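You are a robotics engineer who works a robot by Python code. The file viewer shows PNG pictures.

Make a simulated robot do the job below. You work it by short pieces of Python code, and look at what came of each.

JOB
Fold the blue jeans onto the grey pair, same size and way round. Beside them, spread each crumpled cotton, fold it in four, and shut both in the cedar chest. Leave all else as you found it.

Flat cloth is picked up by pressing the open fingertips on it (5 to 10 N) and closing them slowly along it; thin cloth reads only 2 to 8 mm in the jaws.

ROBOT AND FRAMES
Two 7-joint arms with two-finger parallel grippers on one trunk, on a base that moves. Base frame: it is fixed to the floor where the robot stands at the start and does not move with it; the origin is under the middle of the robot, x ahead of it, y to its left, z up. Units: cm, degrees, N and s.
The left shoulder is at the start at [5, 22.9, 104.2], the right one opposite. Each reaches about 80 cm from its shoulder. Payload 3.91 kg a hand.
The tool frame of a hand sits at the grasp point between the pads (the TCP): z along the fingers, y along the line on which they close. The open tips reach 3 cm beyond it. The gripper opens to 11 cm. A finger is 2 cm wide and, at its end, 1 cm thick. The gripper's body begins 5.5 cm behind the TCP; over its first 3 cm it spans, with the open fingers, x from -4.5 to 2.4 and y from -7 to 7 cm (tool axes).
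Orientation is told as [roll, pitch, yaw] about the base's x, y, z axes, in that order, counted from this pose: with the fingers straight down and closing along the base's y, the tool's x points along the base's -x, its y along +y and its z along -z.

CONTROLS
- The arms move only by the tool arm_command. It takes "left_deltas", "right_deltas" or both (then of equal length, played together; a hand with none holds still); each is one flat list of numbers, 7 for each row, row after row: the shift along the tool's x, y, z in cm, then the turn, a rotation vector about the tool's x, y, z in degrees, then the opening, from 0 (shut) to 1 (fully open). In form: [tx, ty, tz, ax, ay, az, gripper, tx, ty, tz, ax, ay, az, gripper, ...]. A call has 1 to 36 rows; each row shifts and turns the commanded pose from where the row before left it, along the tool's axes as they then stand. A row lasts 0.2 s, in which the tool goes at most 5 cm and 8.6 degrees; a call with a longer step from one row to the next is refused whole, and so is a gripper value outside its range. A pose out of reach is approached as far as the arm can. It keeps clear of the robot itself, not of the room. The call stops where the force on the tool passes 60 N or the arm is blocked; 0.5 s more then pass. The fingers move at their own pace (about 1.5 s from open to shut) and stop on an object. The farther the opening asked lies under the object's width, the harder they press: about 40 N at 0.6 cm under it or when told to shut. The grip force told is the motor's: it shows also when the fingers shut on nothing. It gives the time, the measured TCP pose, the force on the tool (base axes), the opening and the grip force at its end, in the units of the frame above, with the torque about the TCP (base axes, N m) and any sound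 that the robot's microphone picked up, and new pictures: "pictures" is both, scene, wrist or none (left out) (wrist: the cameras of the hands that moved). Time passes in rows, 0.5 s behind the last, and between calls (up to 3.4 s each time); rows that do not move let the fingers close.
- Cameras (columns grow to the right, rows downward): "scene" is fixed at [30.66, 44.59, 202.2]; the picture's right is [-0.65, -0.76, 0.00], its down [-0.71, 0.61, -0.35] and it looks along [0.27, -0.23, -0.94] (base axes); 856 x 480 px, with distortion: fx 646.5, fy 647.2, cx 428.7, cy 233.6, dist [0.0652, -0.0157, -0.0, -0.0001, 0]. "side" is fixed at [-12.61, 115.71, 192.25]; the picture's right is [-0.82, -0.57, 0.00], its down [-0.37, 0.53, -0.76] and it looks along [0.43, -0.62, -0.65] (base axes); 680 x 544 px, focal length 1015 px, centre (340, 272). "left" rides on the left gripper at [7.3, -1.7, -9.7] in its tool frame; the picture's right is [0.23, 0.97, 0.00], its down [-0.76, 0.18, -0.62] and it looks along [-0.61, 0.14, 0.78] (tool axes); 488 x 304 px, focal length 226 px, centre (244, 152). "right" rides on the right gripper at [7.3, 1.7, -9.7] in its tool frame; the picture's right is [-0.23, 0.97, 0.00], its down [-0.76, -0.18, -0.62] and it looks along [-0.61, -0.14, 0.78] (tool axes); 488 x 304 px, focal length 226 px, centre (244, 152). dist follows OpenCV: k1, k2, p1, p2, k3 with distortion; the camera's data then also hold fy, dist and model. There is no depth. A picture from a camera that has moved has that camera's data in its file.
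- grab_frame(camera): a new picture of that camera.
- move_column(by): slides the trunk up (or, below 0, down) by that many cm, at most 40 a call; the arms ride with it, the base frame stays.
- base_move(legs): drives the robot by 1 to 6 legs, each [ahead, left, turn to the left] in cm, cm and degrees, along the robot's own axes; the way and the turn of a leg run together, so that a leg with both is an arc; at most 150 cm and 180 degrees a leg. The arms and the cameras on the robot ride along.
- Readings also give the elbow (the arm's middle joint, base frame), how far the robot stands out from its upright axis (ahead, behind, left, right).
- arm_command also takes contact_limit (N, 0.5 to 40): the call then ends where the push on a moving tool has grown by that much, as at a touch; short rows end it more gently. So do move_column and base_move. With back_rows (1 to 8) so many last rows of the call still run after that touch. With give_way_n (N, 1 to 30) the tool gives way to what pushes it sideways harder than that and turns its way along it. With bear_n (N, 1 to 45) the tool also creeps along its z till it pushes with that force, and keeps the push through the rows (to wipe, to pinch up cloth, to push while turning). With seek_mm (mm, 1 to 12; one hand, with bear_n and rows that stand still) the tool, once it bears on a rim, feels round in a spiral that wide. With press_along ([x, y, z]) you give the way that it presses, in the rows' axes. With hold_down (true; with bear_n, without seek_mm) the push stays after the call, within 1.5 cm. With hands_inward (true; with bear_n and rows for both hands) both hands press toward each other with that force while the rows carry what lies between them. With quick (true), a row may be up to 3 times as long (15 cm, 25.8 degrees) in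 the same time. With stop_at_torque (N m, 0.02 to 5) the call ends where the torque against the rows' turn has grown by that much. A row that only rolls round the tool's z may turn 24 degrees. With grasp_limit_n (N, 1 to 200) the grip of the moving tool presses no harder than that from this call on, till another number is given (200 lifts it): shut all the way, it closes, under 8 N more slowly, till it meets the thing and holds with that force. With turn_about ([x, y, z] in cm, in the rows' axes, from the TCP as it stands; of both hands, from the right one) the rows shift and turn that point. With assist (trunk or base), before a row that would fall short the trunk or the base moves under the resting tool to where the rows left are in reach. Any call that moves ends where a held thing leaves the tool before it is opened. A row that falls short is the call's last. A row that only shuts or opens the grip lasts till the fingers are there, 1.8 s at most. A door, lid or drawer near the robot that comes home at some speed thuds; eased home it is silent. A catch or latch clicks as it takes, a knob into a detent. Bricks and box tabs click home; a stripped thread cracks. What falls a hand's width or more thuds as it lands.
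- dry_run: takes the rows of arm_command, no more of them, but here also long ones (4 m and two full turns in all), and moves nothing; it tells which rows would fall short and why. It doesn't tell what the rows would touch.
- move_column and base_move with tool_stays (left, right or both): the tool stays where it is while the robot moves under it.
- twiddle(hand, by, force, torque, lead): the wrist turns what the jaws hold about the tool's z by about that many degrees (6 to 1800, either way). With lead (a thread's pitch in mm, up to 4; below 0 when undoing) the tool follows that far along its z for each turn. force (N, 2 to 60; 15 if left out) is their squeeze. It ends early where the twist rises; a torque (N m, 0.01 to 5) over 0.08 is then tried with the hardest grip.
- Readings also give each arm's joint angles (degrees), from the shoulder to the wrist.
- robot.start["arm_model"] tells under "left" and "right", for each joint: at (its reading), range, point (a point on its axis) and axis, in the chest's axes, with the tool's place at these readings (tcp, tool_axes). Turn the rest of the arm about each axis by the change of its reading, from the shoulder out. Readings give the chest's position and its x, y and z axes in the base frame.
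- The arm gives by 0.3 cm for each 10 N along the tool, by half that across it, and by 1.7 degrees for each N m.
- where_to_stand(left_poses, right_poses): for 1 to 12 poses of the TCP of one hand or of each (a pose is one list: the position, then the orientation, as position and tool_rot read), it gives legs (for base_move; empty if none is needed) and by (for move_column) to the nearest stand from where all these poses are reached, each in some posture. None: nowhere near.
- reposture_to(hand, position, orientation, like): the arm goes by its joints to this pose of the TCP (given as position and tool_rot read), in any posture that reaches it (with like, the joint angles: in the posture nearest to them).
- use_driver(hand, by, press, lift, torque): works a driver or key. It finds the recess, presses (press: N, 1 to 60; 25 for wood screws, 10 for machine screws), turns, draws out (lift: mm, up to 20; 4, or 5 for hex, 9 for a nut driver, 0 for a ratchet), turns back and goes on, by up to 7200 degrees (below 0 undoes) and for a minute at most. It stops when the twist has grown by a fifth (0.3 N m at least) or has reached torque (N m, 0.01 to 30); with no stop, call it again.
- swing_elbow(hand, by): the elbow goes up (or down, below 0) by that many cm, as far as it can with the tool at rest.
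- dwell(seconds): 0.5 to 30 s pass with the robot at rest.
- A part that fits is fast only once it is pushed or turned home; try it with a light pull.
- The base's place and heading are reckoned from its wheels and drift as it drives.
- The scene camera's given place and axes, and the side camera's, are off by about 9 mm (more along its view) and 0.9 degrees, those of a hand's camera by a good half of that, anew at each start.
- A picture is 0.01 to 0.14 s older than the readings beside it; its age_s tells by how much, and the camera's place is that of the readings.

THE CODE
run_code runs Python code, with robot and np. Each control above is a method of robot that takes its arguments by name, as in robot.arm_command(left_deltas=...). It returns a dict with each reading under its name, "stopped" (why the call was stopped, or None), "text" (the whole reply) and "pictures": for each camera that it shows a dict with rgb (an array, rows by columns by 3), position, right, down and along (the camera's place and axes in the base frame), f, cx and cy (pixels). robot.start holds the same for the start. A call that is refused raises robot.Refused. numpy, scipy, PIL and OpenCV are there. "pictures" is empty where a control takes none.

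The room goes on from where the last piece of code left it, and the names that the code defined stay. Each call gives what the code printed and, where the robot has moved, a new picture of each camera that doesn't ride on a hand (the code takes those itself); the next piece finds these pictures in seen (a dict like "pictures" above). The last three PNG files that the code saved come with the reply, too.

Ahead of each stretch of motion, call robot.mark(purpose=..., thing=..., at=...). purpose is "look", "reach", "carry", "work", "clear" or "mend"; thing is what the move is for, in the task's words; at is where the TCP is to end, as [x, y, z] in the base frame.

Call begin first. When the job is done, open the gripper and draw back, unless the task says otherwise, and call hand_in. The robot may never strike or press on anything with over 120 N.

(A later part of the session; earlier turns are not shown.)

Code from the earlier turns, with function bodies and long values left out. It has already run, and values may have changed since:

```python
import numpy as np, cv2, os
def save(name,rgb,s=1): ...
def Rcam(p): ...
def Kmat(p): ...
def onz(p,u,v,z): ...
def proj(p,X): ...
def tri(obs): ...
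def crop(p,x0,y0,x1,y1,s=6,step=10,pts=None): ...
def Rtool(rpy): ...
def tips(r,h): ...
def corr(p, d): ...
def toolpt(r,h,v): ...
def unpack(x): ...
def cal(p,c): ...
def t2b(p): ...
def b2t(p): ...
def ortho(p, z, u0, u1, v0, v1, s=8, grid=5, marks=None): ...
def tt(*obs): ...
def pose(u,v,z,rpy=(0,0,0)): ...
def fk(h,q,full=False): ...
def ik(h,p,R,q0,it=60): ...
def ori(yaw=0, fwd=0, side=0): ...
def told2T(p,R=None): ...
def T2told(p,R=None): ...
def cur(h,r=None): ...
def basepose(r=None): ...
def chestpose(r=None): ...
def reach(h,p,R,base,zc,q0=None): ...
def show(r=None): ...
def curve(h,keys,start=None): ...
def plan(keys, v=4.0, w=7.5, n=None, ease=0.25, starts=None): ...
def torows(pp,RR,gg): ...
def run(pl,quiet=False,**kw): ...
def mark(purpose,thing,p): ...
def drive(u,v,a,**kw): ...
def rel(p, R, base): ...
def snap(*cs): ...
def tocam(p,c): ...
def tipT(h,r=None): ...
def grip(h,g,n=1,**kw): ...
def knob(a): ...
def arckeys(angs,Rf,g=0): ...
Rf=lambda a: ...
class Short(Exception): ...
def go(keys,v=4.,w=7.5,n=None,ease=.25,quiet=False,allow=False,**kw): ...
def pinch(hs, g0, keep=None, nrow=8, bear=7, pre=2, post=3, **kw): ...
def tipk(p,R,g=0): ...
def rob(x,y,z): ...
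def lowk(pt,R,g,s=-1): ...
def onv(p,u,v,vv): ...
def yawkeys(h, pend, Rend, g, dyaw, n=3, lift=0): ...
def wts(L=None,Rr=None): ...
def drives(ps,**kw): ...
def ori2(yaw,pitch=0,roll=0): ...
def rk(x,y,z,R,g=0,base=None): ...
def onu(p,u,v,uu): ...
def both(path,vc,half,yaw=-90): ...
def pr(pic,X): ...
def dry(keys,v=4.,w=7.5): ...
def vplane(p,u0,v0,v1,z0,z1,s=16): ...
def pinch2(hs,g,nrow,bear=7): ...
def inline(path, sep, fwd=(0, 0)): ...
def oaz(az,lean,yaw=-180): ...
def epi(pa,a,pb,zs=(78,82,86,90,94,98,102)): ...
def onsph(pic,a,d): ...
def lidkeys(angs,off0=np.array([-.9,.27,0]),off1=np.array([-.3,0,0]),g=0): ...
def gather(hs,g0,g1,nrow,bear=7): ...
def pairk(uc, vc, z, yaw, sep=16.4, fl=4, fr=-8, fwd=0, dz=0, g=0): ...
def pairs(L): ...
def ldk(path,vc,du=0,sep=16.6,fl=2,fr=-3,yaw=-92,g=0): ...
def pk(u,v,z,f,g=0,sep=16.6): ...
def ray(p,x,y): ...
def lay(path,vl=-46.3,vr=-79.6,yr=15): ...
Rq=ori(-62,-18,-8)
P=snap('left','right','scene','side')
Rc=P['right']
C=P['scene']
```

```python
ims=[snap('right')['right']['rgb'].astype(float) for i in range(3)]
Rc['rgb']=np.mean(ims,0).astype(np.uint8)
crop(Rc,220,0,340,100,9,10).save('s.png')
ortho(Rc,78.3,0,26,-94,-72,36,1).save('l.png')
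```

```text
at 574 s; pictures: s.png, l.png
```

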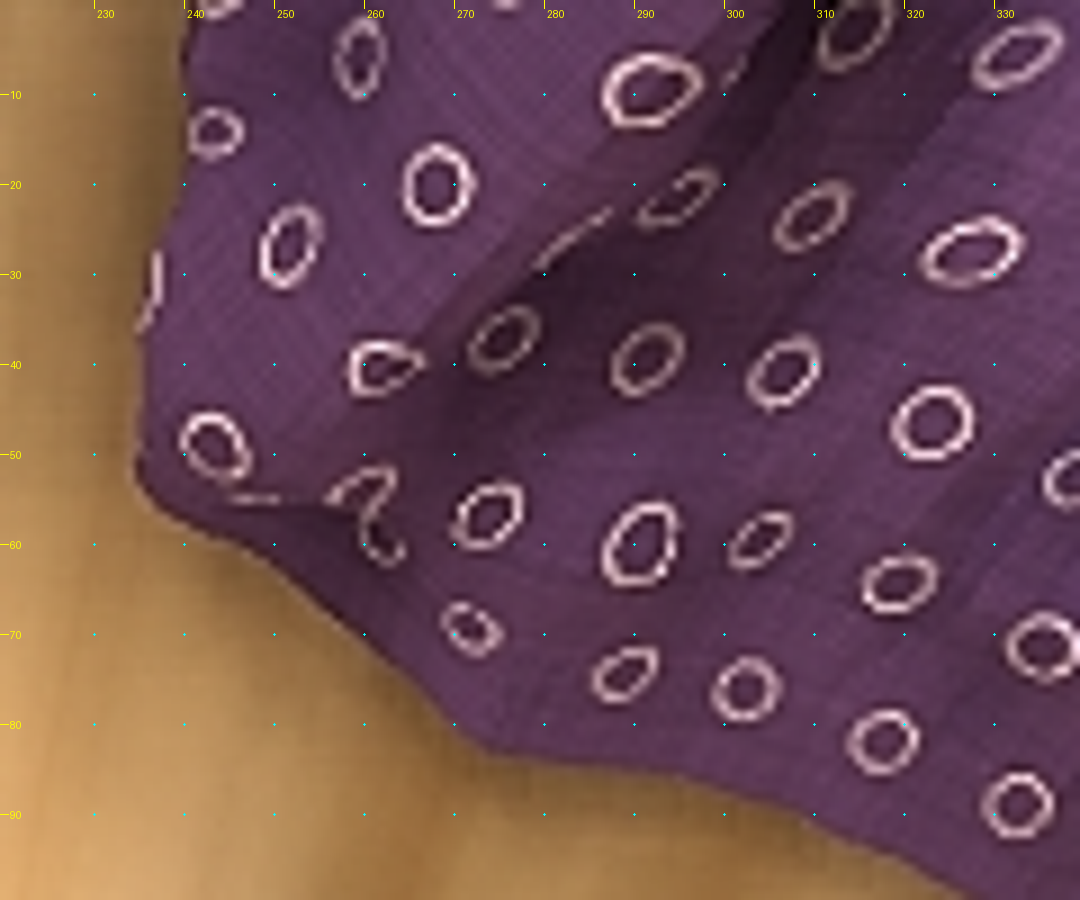

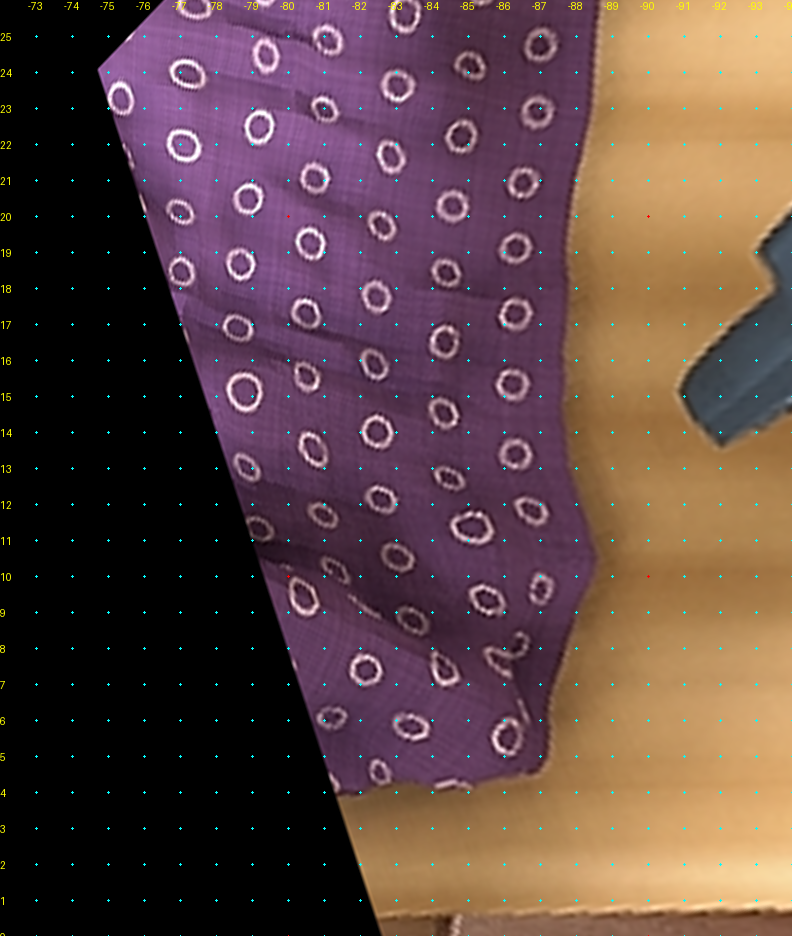

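```python
mark('mend','purple cotton corner',[10,-76,88])
Rl=ori(-105,0,-18)
KL=[tipk([16,-58,94],ori(-95,0,-6),.4),tipk([10.2,-76.5,86],Rl,.45)]
KR=[tipk([10,-93,94],ori(-40,-14,12),.35),tipk([8,-103,91],ori(-10,-8,50),.3)]
print(dry({'left':KL+[tipk([10,-78,79.2],Rl,.45)],'right':KR+[KR[-1]]})['text'])
go({'left':KL,'right':KR},v=3,w=6)
P=snap('left','right','scene','side')
L=P['left'];S=P['side'];Rc=P['right'];C=P['scene']
save('s.png',Rc['rgb'],2.4);save('l.png',L['rgb'],2.4)
ortho(L,79,0,22,-92,-66,34,1).save('c.png')
```

```text
17 every row is in reach
every row is in reach
t 578.5 stopped: None base [-17.  -59.2   1.8] chest z 119.2
  left [ 10.12 -75.49  88.67] z [ 0.   -0.31 -0.95] y [ 0.97 -0.24  0.08] F [0.2 0.4 0.6] open 4.88 grip 0.1 q [74.5, -4.3, -101.3, 102.1, 66.8, -66.8, 3.8] elb [ 17. -40. 111.]
  right [   8.29 -105.36   92.8 ] z [-0.09  0.77 -0.63] y [0.28 0.63 0.72] F [0.4 0.4 0.6] open 3.28 grip 0.1 q [150.7, 126.8, -140.4, 92.5, -72.1, 113.0, -172.1] elb [ -18. -108.  103.]
  left joints allow a turn about the tool's z of [180.0, -200.0]
  right joints allow a turn about the tool's z of [360.0, 0.0]
  stops so far 1
at 578 s; pictures: scene, side, s.png, l.png, c.png
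```

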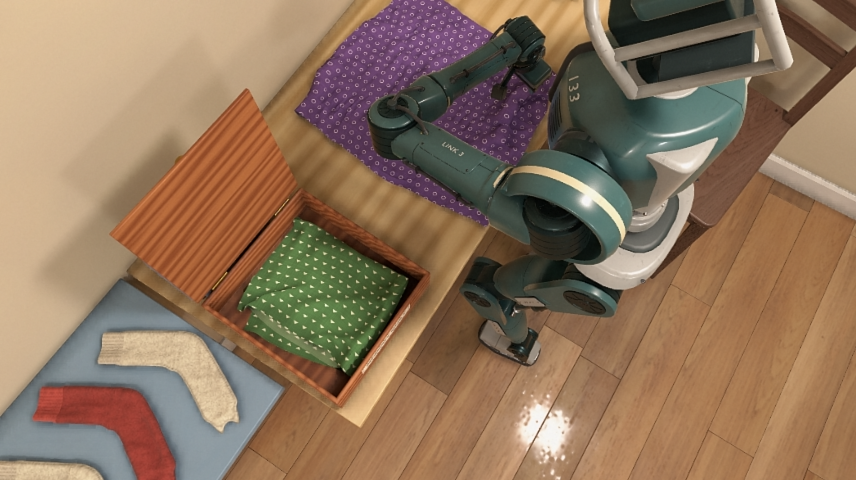

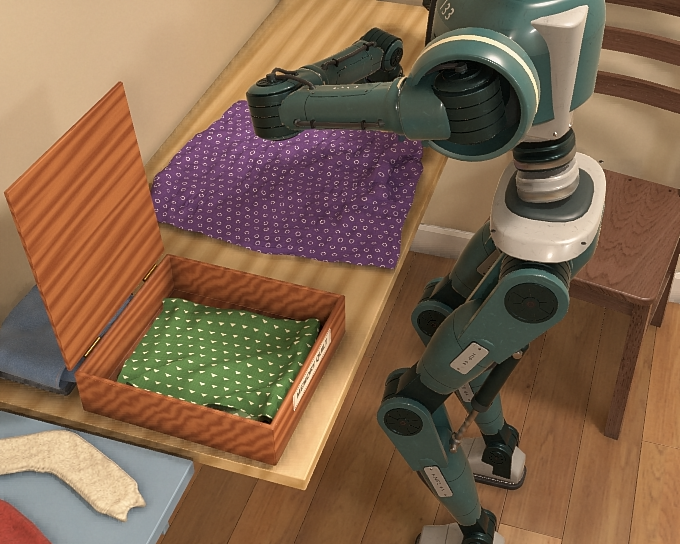

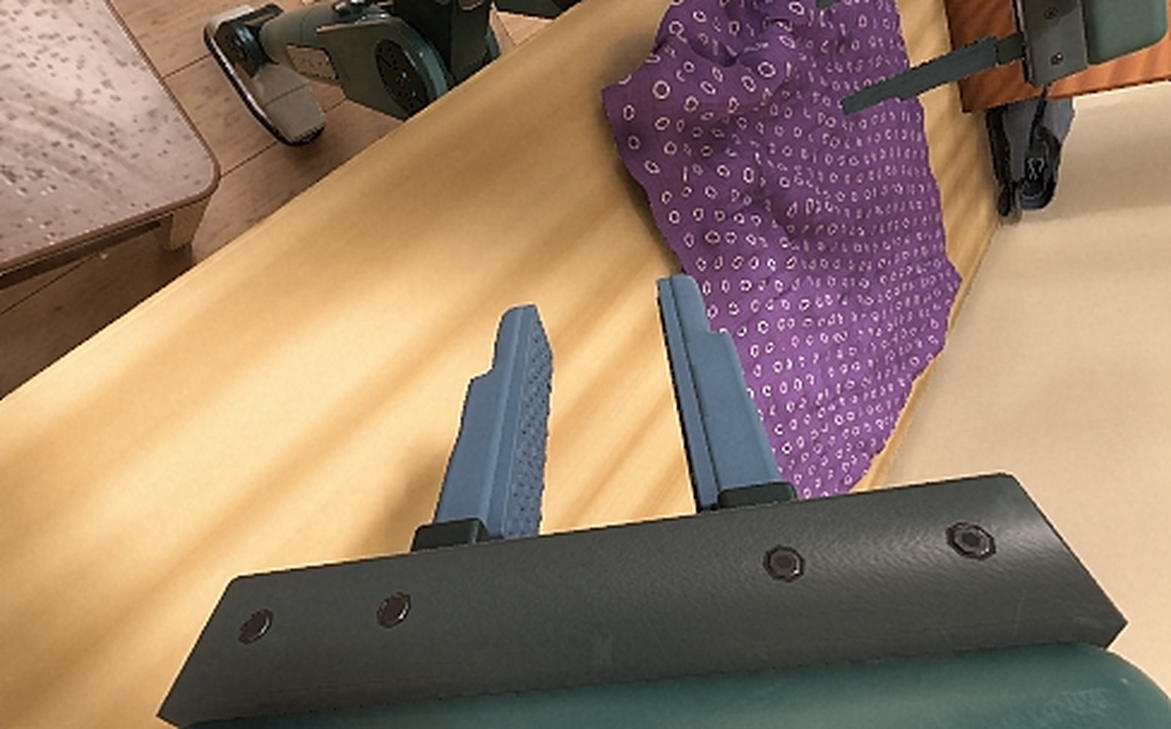

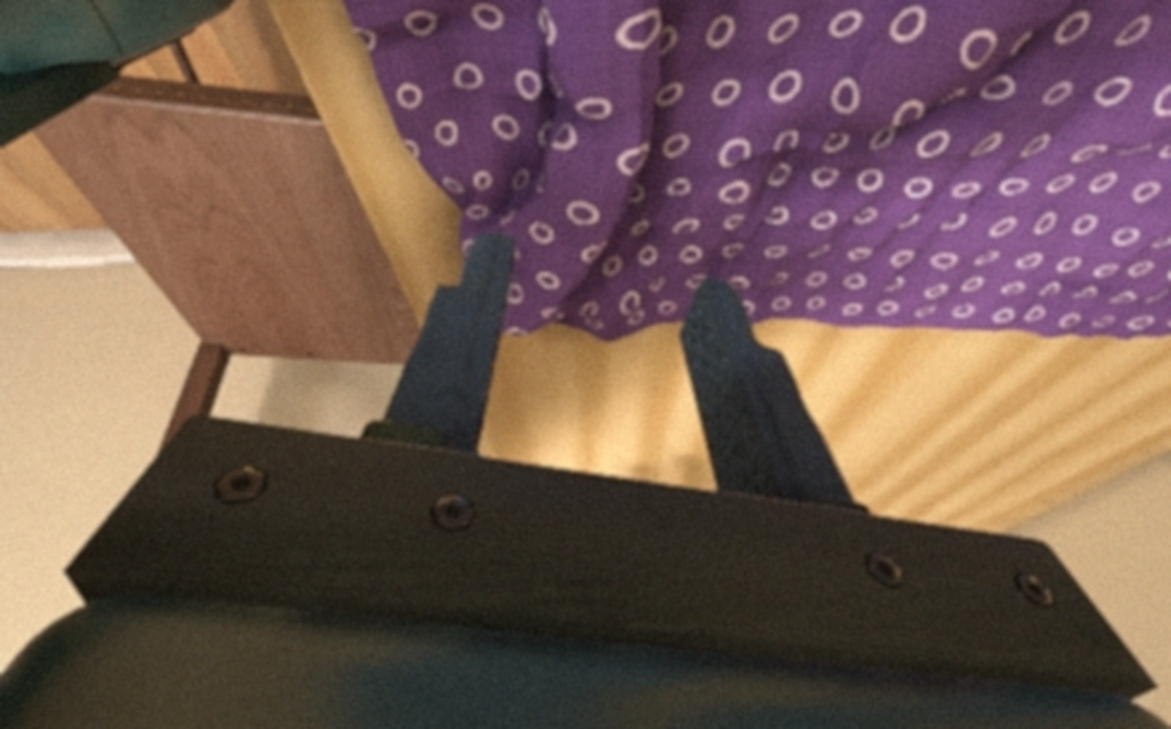

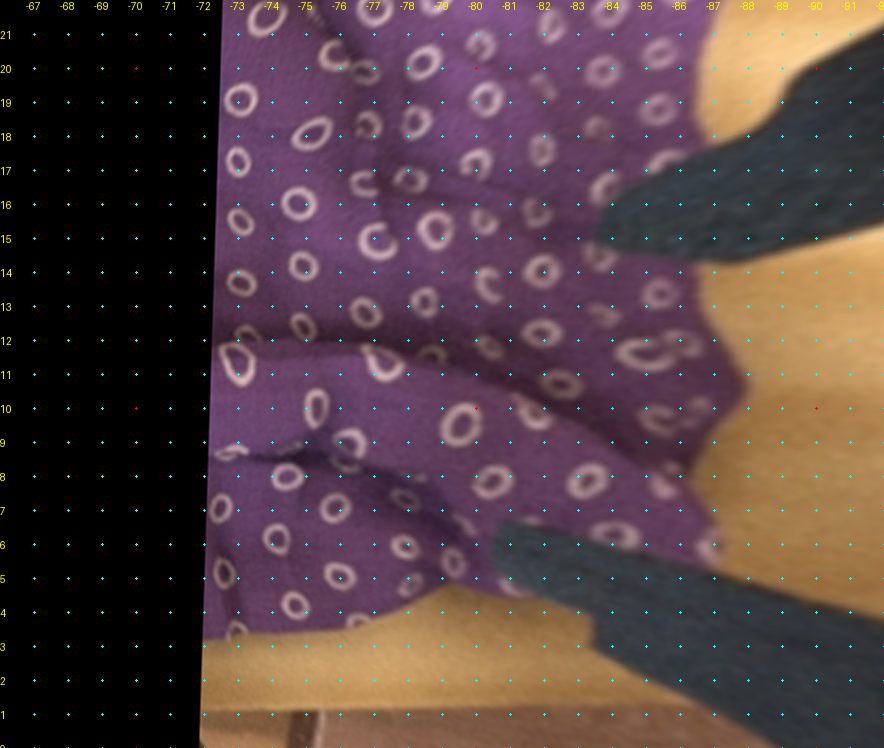

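```python
show()
P=snap('left','right','scene','side')
print(type(P))
import inspect
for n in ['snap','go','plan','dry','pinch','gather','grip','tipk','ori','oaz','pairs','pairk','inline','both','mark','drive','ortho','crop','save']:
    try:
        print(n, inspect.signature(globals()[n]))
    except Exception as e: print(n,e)
```

```text
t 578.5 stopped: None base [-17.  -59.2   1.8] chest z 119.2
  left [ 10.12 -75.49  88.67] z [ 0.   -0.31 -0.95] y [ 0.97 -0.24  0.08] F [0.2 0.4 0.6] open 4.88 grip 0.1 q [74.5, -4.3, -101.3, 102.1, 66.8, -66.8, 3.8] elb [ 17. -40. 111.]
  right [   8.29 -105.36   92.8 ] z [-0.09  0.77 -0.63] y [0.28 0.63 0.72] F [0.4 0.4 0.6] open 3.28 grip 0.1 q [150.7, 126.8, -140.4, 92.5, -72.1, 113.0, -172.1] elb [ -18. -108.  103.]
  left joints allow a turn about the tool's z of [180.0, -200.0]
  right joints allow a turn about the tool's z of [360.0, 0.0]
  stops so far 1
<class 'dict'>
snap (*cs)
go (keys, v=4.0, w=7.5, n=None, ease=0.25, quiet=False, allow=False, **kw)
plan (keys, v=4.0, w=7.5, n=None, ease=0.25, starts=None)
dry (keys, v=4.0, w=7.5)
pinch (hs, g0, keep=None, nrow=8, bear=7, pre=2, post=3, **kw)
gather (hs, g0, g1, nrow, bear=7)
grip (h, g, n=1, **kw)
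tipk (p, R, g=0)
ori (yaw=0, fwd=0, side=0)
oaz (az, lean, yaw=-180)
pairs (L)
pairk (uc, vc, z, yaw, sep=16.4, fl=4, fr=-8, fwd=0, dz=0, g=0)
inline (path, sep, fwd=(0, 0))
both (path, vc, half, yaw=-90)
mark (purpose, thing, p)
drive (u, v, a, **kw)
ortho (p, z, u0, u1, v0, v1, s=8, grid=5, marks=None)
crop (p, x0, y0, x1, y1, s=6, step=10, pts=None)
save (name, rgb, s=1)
at 578 s; pictures: none, as the robot has not moved
```

```python
save('a.png',P['left']['rgb'],2)
save('b.png',P['right']['rgb'],2)
save('c.png',P['scene']['rgb'],1.5)
```

```text
at 578 s; pictures: a.png, b.png, c.png
```

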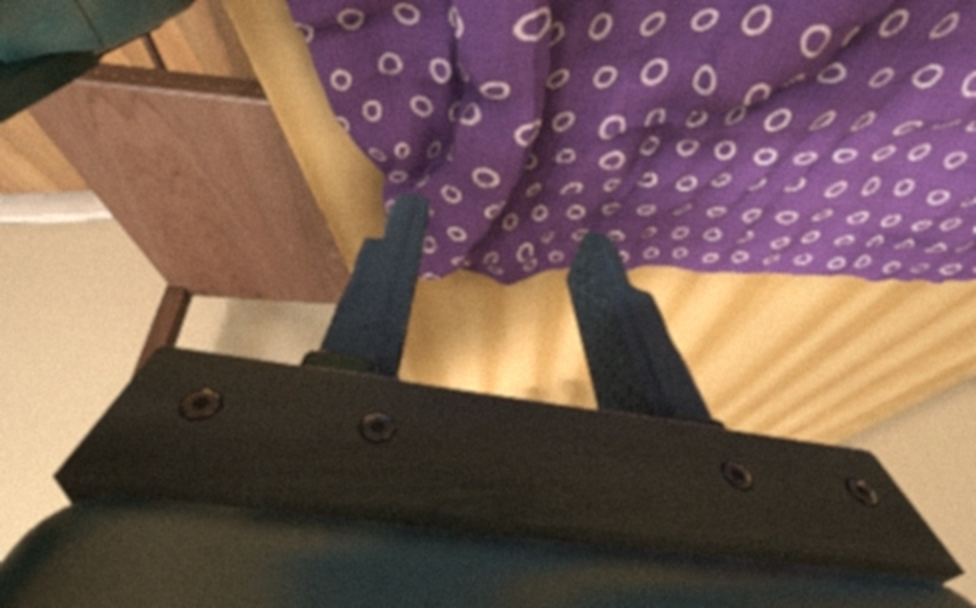

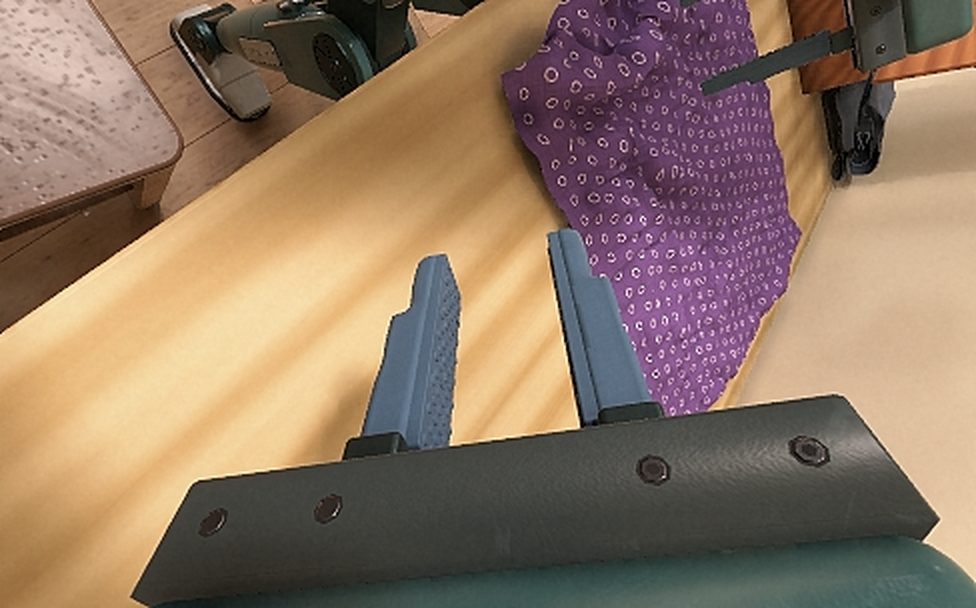

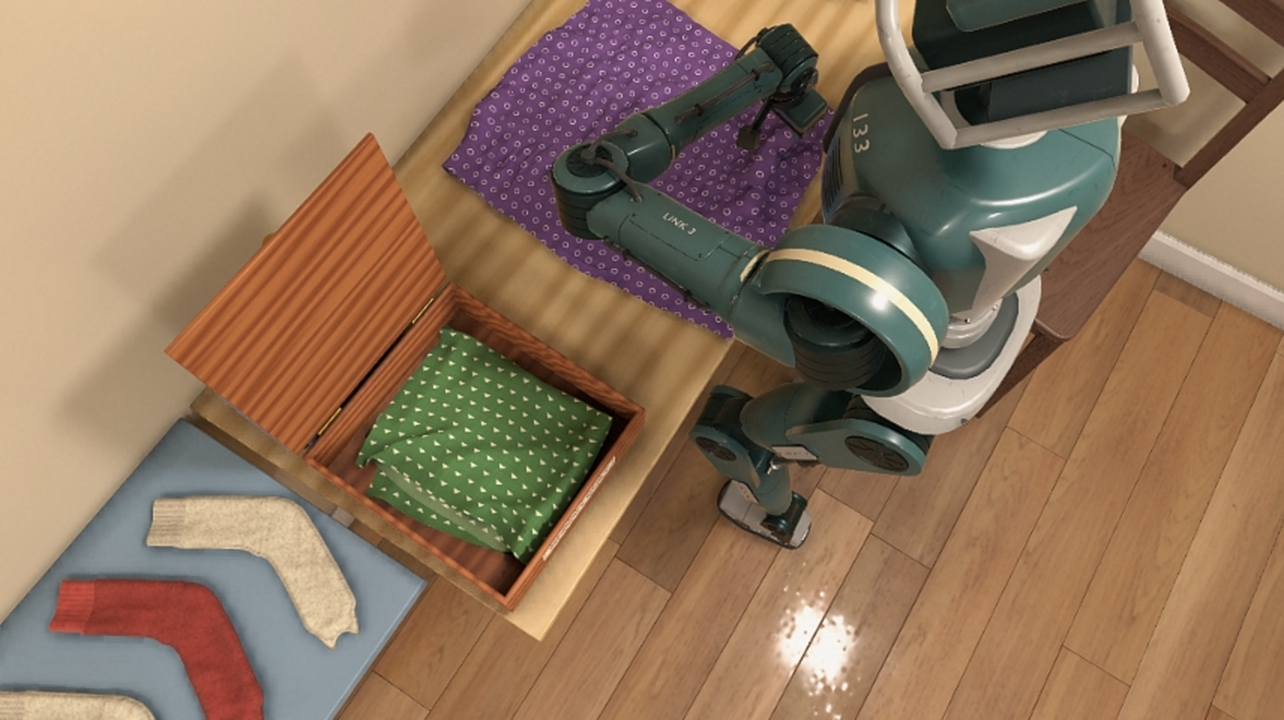

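```python
ortho(P['left'],79,-3,25,-95,-65,s=24,marks=[(9.8,-78)]).save('a.png')
ortho(P['right'],79,-3,25,-95,-65,s=24,marks=[(9.8,-78)]).save('b.png')
save('c.png',P['side']['rgb'],1.5)
print(tipT('left').round(1))
```

```text
[[ 12.8 -76.1  85.7]
 [ 13.7 -76.3  85.8]
 [ 12.2 -77.9  86.3]
 [ 13.2 -78.2  86.4]
 [  8.  -74.9  85.3]
 [  7.1 -74.6  85.2]
 [  7.5 -76.7  85.9]
 [  6.6 -76.5  85.8]]
at 578 s; pictures: a.png, b.png, c.png
```

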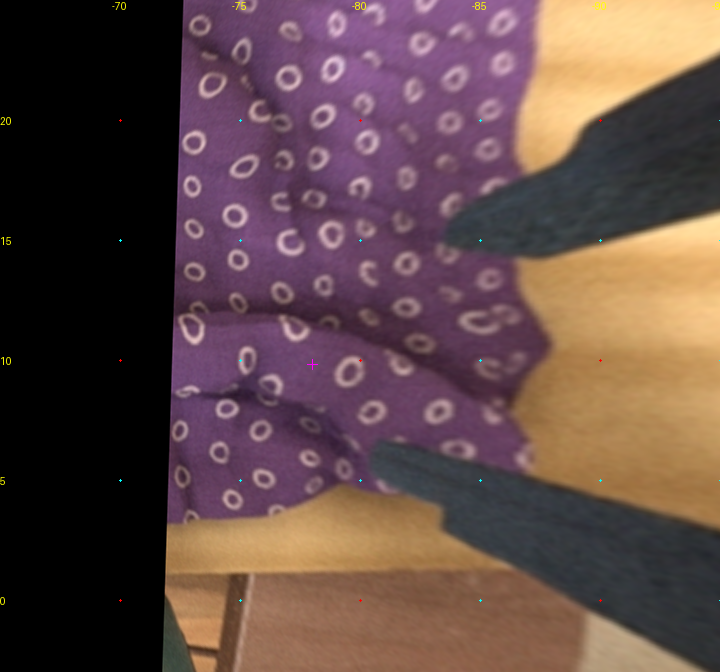

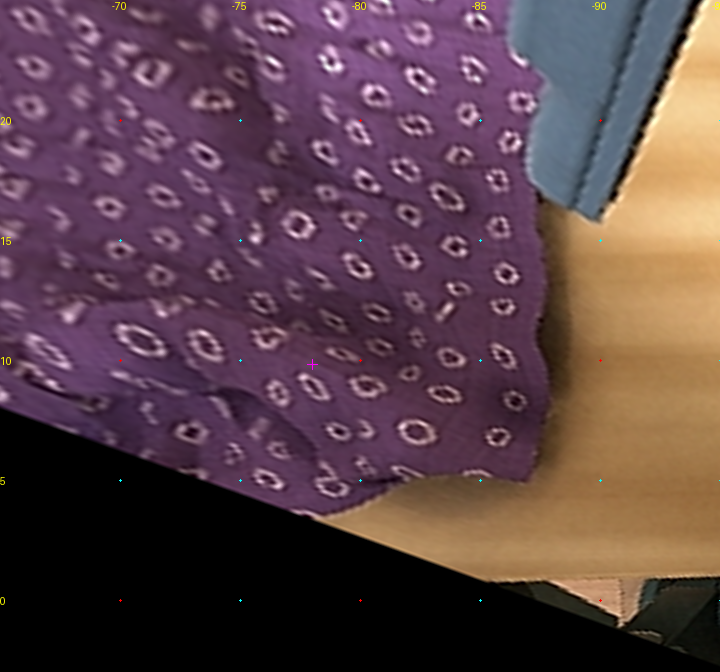

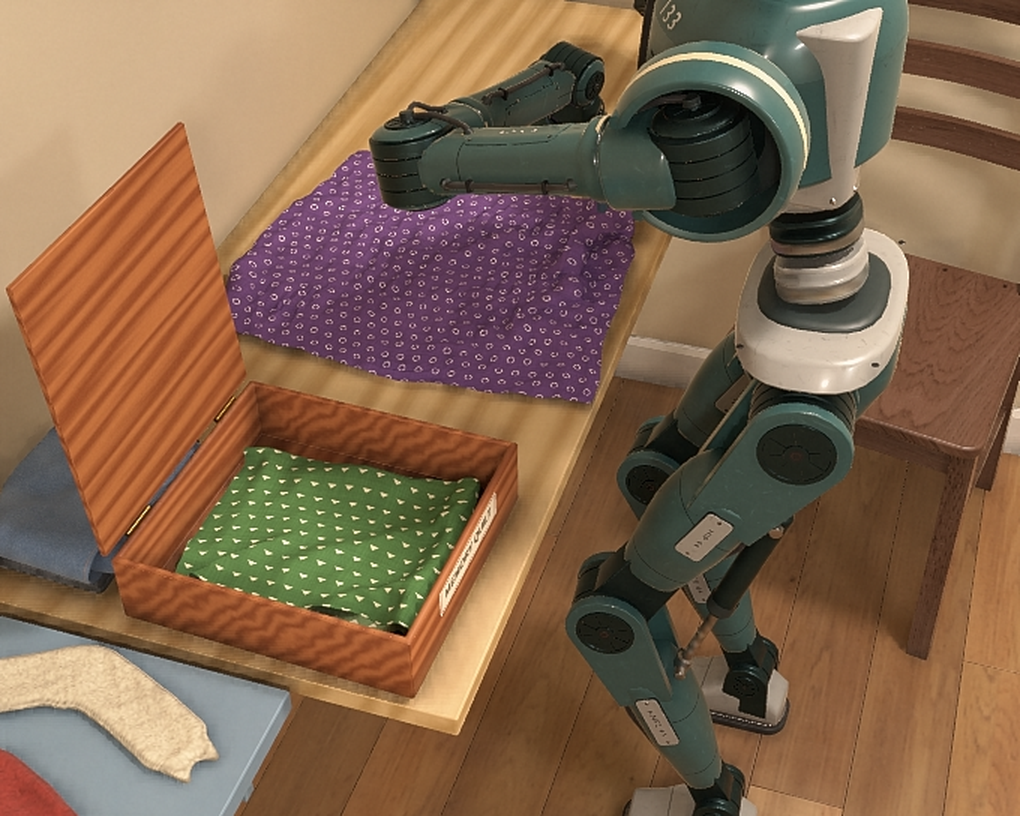

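```python
Rl=ori(-105,0,-18)
mark('reach','purple cotton, ridge by the tucked corner',[9.8,-76.8,82])
go({'left':[tipk([9.9,-77.6,79.1],Rl,.45)]},v=2.5)
grip('left',0,1)
P=snap('left','right')
save('a.png',P['left']['rgb'],2);save('b.png',P['right']['rgb'],2)
```

```text
t 580.3 stopped: None base [-17.  -59.2   1.8] chest z 119.19
  left [  9.83 -76.84  81.95] z [-0.01 -0.31 -0.95] y [ 0.96 -0.25  0.08] F [0.2 0.3 0.6] open 4.88 grip 0.0 q [67.2, -7.1, -107.0, 93.2, 61.4, -60.9, 0.8] elb [ 15. -41. 107.]
  right [   8.28 -105.37   92.79] z [-0.09  0.77 -0.63] y [0.28 0.63 0.72] F [0.4 0.5 0.3] open 3.28 grip 0.0 q [150.6, 126.7, -140.4, 92.5, -72.1, 112.9, -172.2] elb [ -18. -108.  103.]
  left joints allow a turn about the tool's z of [190.0, -200.0]
  stops so far 1
t 581.4 stopped: None base [-17.  -59.2   1.8] chest z 119.19
  left [  9.83 -76.84  81.95] z [-0.01 -0.31 -0.95] y [ 0.96 -0.25  0.08] F [0.3 0.3 0.6] open 0.22 grip 39.9 q [67.2, -7.1, -107.0, 93.2, 61.4, -60.9, 0.8] elb [ 15. -41. 107.]
  right [   8.28 -105.37   92.79] z [-0.09  0.77 -0.63] y [0.28 0.63 0.72] F [0.4 0.6 0.6] open 3.28 grip 0.1 q [150.6, 126.7, -140.4, 92.5, -72.1, 112.9, -172.2] elb [ -18. -108.  103.]
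  left_mean force [0.14, 0.41, 0.62]
  right_mean force [0.29, 0.61, 0.48]
  left joints allow a turn about the tool's z of [190.0, -200.0]
  stops so far 1
at 581 s; pictures: scene, side, a.png, b.png
```

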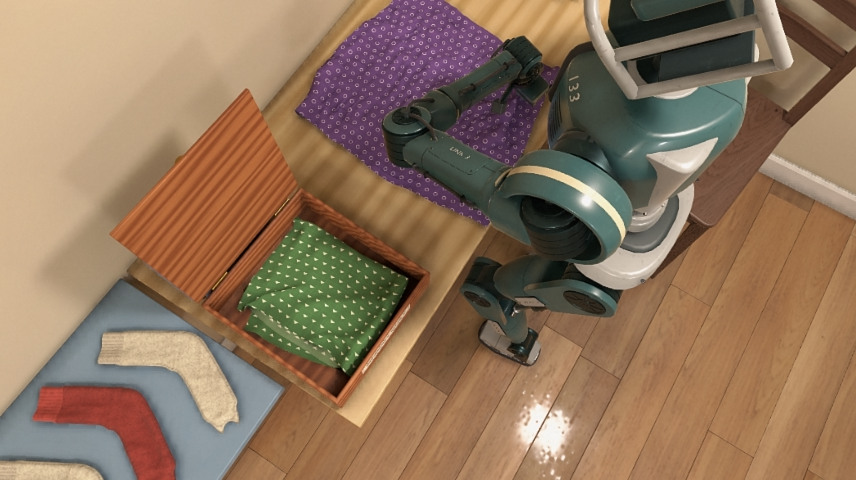

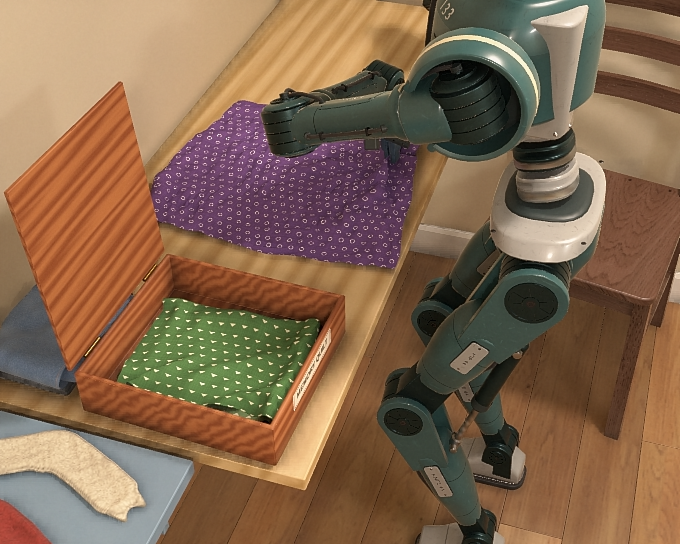

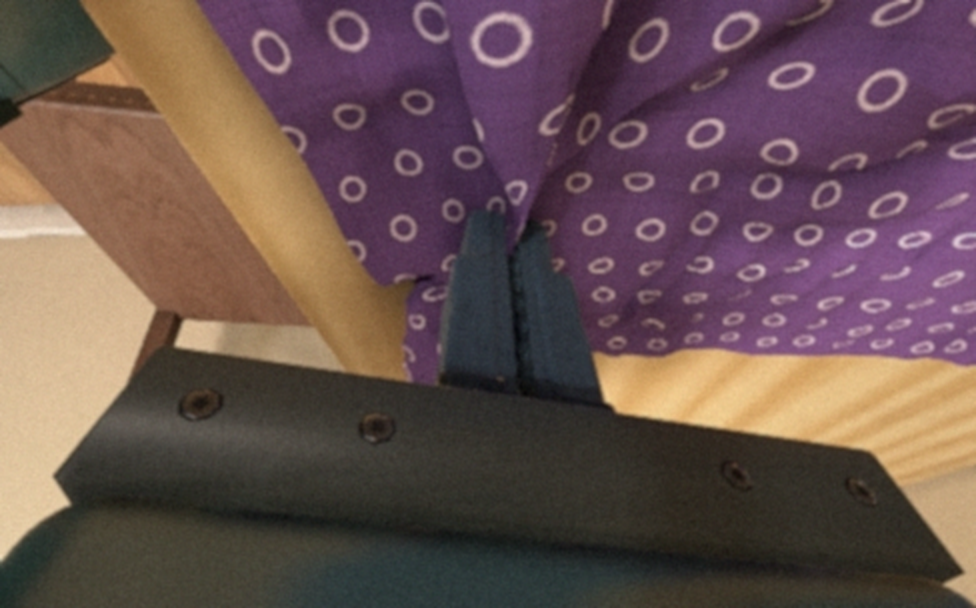

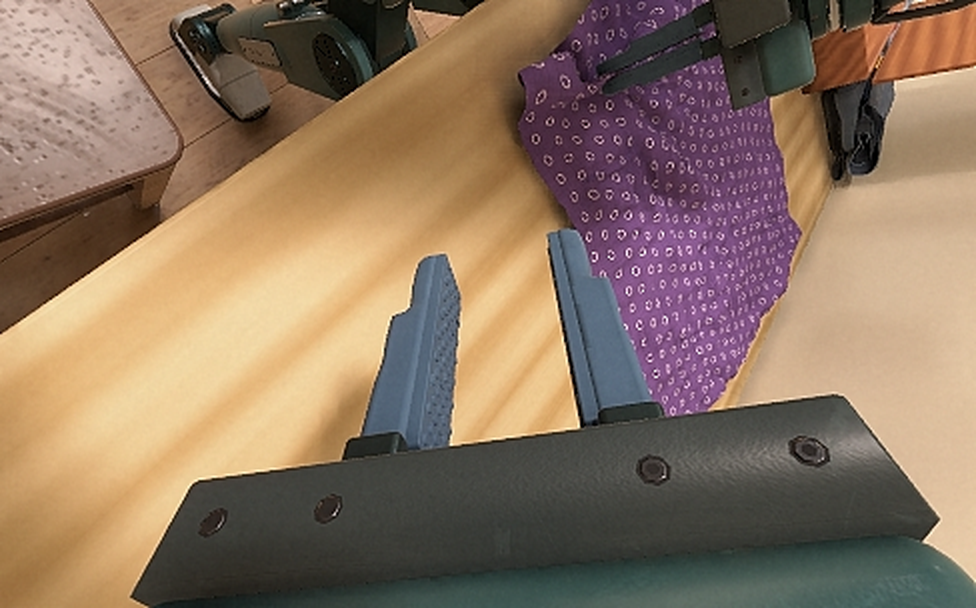

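```python
mark('work','purple cotton, free the tucked corner',[12,-73,93])
go({'left':[tipk([10.6,-77,84],ori(-105,0,-22)),tipk([12.5,-75,91],ori(-105,0,-32))]},v=2.5)
P=snap('left','right')
save('a.png',P['left']['rgb'],2);save('b.png',P['right']['rgb'],2)
```

```text
t 583.4 stopped: None base [-17.  -59.2   1.8] chest z 119.27
  left [ 12.45 -73.3   93.59] z [ 0.   -0.53 -0.85] y [ 0.97 -0.22  0.14] F [0.3 0.2 0.3] open 0.22 grip 39.9 q [75.2, 8.9, -95.7, 112.4, 65.2, -57.5, 0.6] elb [ 17. -32. 111.]
  right [   8.28 -105.37   92.79] z [-0.09  0.77 -0.63] y [0.28 0.63 0.72] F [0.6 0.6 0.5] open 3.28 grip 0.0 q [150.6, 126.8, -140.5, 92.5, -72.1, 112.9, -172.3] elb [ -18. -108.  103.]
  left joints allow a turn about the tool's z of [330.0, -200.0]
  stops so far 1
at 583 s; pictures: scene, side, a.png, b.png
```

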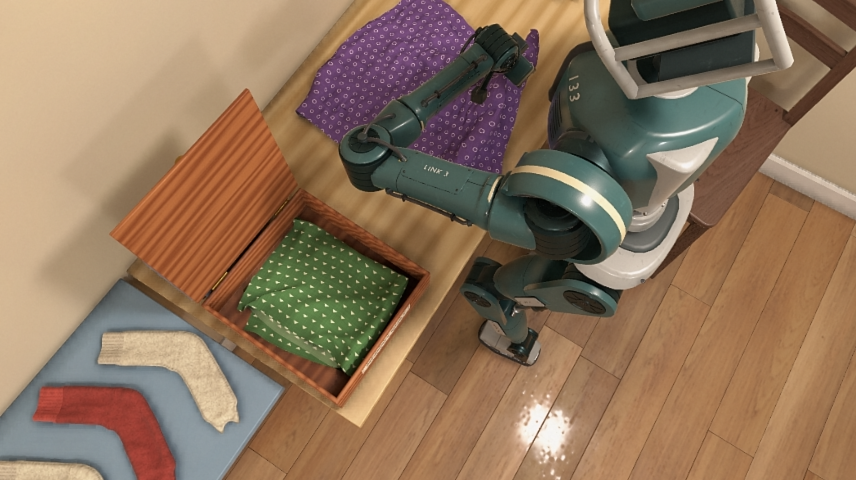

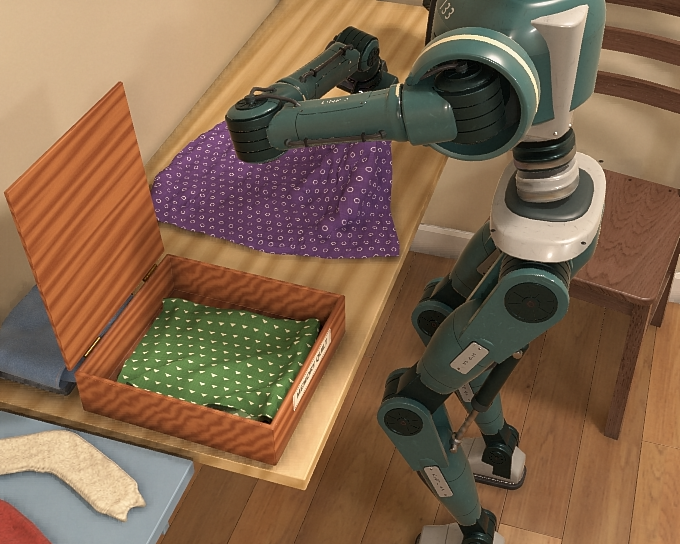

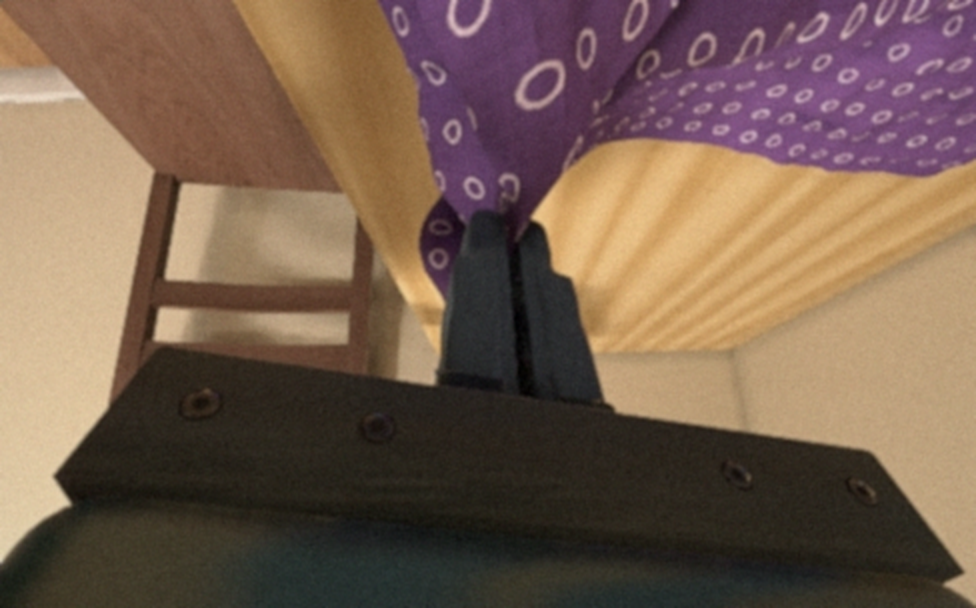

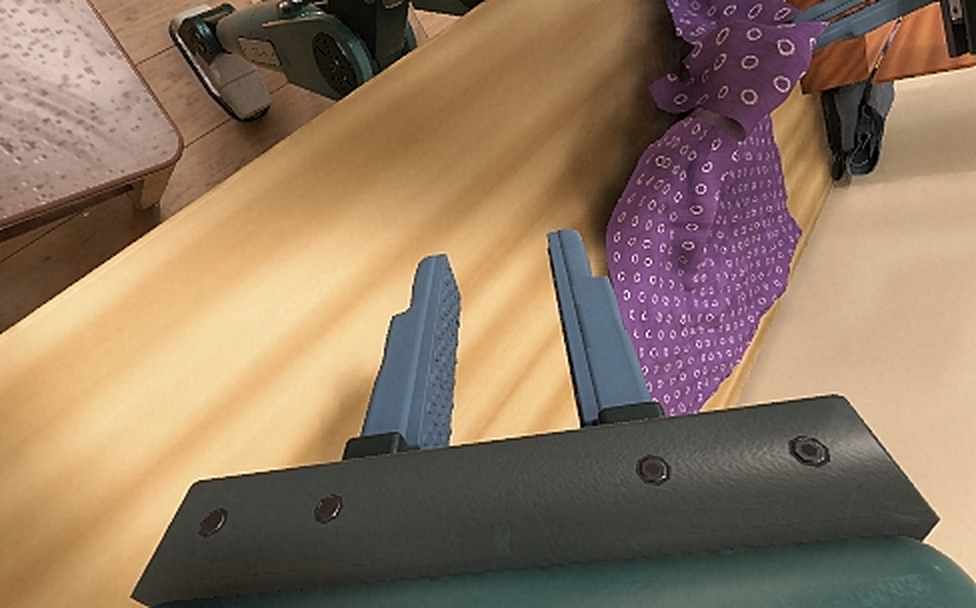

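```python
P=snap('left','right','scene','side')
crop(P['right'],300,0,440,110,s=8).save('a.png')
crop(P['scene'],460,0,580,130,s=8).save('b.png')
crop(P['left'],180,60,320,190,s=7).save('c.png')
```

```text
at 583 s; pictures: a.png, b.png, c.png
```

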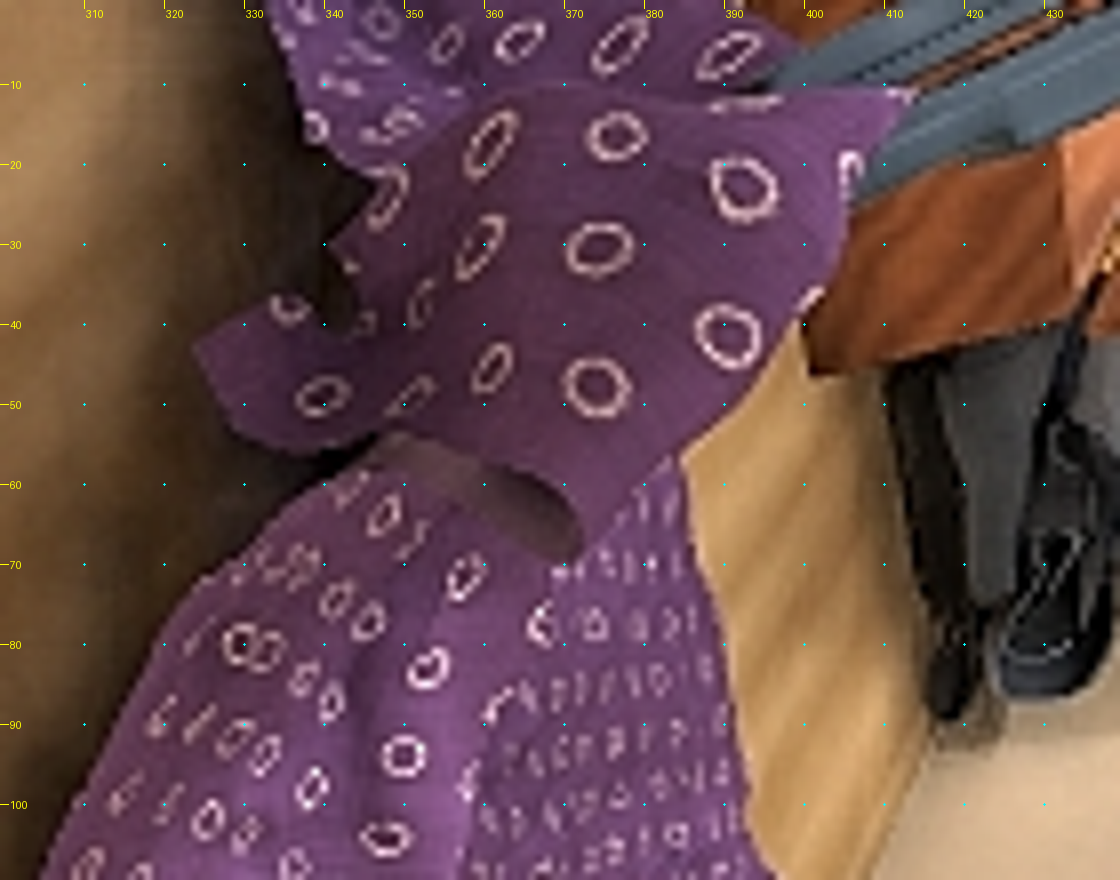

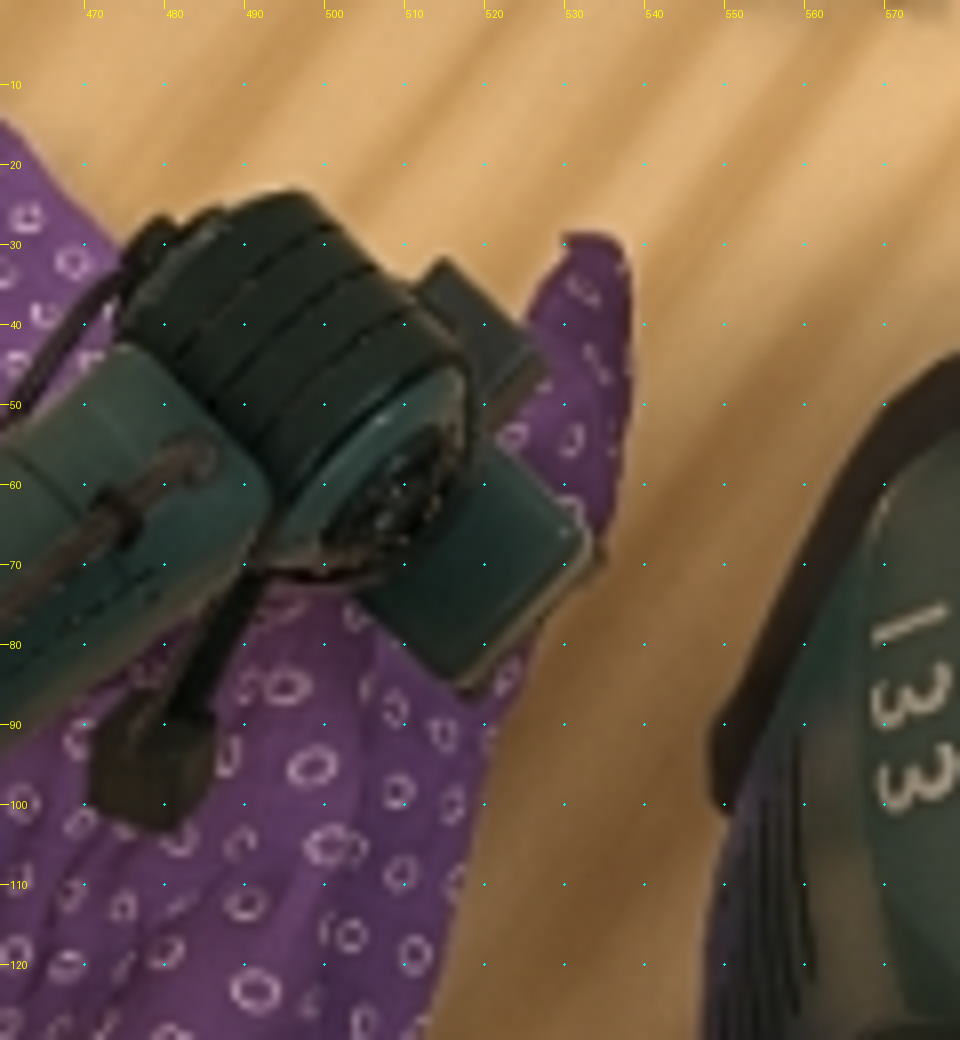

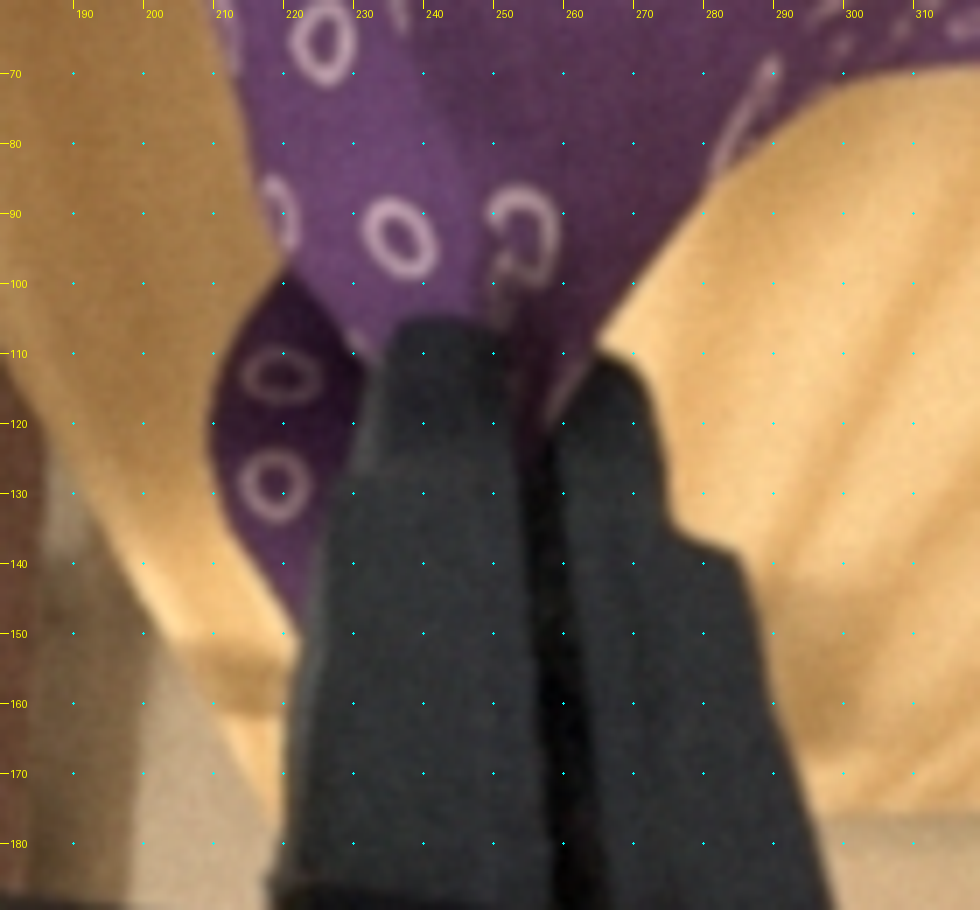

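```python
for a in [(530,29),(536,30),(538,45),(535,69)]:
    for b in [(324,43),(330,54),(341,30),(372,66),(412,11),(340,18)]:
        X,e=tt((P['scene'],*a),(P['right'],*b))
        print(a,b,X,np.round(e,1))
print(tipT('left').mean(0), pr(P['right'],tipT('left')).round(0), pr(P['scene'],tipT('left').mean(0)))
```

```text
(530, 29) (324, 43) [ 11.6 -85.4  88.1] [2.4 2.4]
(530, 29) (330, 54) [ 12.3 -85.4  88.2] [1.7 1.7]
(530, 29) (341, 30) [ 11.2 -84.1  89.7] [2.4 2.4]
(530, 29) (372, 66) [ 13.6 -83.9  91.1] [0.3 0.3]
(530, 29) (412, 11) [ 11.4 -80.4  95. ] [1. 1.]
(530, 29) (340, 18) [ 10.6 -83.8  90. ] [3. 3.]
(536, 30) (324, 43) [ 10.9 -85.9  88.2] [1.9 1.9]
(536, 30) (330, 54) [ 11.6 -85.9  88.4] [1.2 1.2]
(536, 30) (341, 30) [ 10.5 -84.6  89.8] [1.9 1.9]
(536, 30) (372, 66) [ 12.9 -84.6  91.3] [0.7 0.7]
(536, 30) (412, 11) [ 10.8 -81.   95. ] [0.5 0.5]
(536, 30) (340, 18) [  9.9 -84.4  90.1] [2.4 2.4]
(538, 45) (324, 43) [ 10.2 -84.2  86.9] [0.7 0.7]
(538, 45) (330, 54) [ 11.  -84.3  87.1] [0.1 0.1]
(538, 45) (341, 30) [  9.8 -82.9  88.7] [0.7 0.7]
(538, 45) (372, 66) [ 12.2 -83.   90.3] [2.1 2.1]
(538, 45) (412, 11) [ 10.1 -79.3  94.2] [0.7 0.7]
(538, 45) (340, 18) [  9.2 -82.6  88.9] [1.3 1.3]
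(535, 69) (324, 43) [  9.8 -80.7  84.6] [0.8 0.8]
(535, 69) (330, 54) [ 10.6 -80.9  84.8] [1.6 1.6]
(535, 69) (341, 30) [  9.4 -79.3  86.6] [0.7 0.7]
(535, 69) (372, 66) [ 11.9 -79.7  88.5] [3.8 3.8]
(535, 69) (412, 11) [  9.6 -75.6  92.9] [2.2 2.2]
(535, 69) (340, 18) [  8.6 -78.9  86.8] [0.1 0.1]
[ 12.45700303 -74.88321778  91.04099099] [[390.  23.]
 [392.  30.]
 [394.  21.]
 [396.  29.]
 [389.  21.]
 [387.  14.]
 [394.  20.]
 [392.  12.]] [512.17527425  62.22969587]
at 583 s; pictures: none, as the robot has not moved
```

```python
R2=ori(-118,-12,-36)
K={'left':[tipk([10.5,-77.5,89.5],ori(-112,-6,-35)),tipk([8.5,-79.3,86],R2)]}
dry(K)
mark('work','purple cotton, lay the corner out',[9,-77.5,88.4])
go(K,v=2)
P=snap('left','right','scene')
save('a.png',P['left']['rgb'],2);save('b.png',P['right']['rgb'],2)
crop(P['scene'],480,0,600,130,s=8).save('c.png')
```

```text
3 every row is in reach
t 585.5 stopped: None base [-17.  -59.2   1.8] chest z 119.18
  left [  9.03 -77.49  88.41] z [-0.17 -0.59 -0.79] y [ 0.92 -0.38  0.09] F [0.3 0.3 0.6] open 0.22 grip 40.0 q [67.9, 3.2, -100.2, 102.6, 70.0, -46.7, -15.0] elb [ 16. -36. 107.]
  right [   8.28 -105.37   92.79] z [-0.09  0.77 -0.63] y [0.28 0.63 0.72] F [0.6 0.7 0.4] open 3.28 grip 0.1 q [150.5, 126.7, -140.4, 92.5, -72.0, 112.9, -172.1] elb [ -18. -108.  103.]
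  left joints allow a turn about the tool's z of [360.0, -210.0]
  stops so far 1
at 586 s; pictures: scene, side, a.png, b.png, c.png
```

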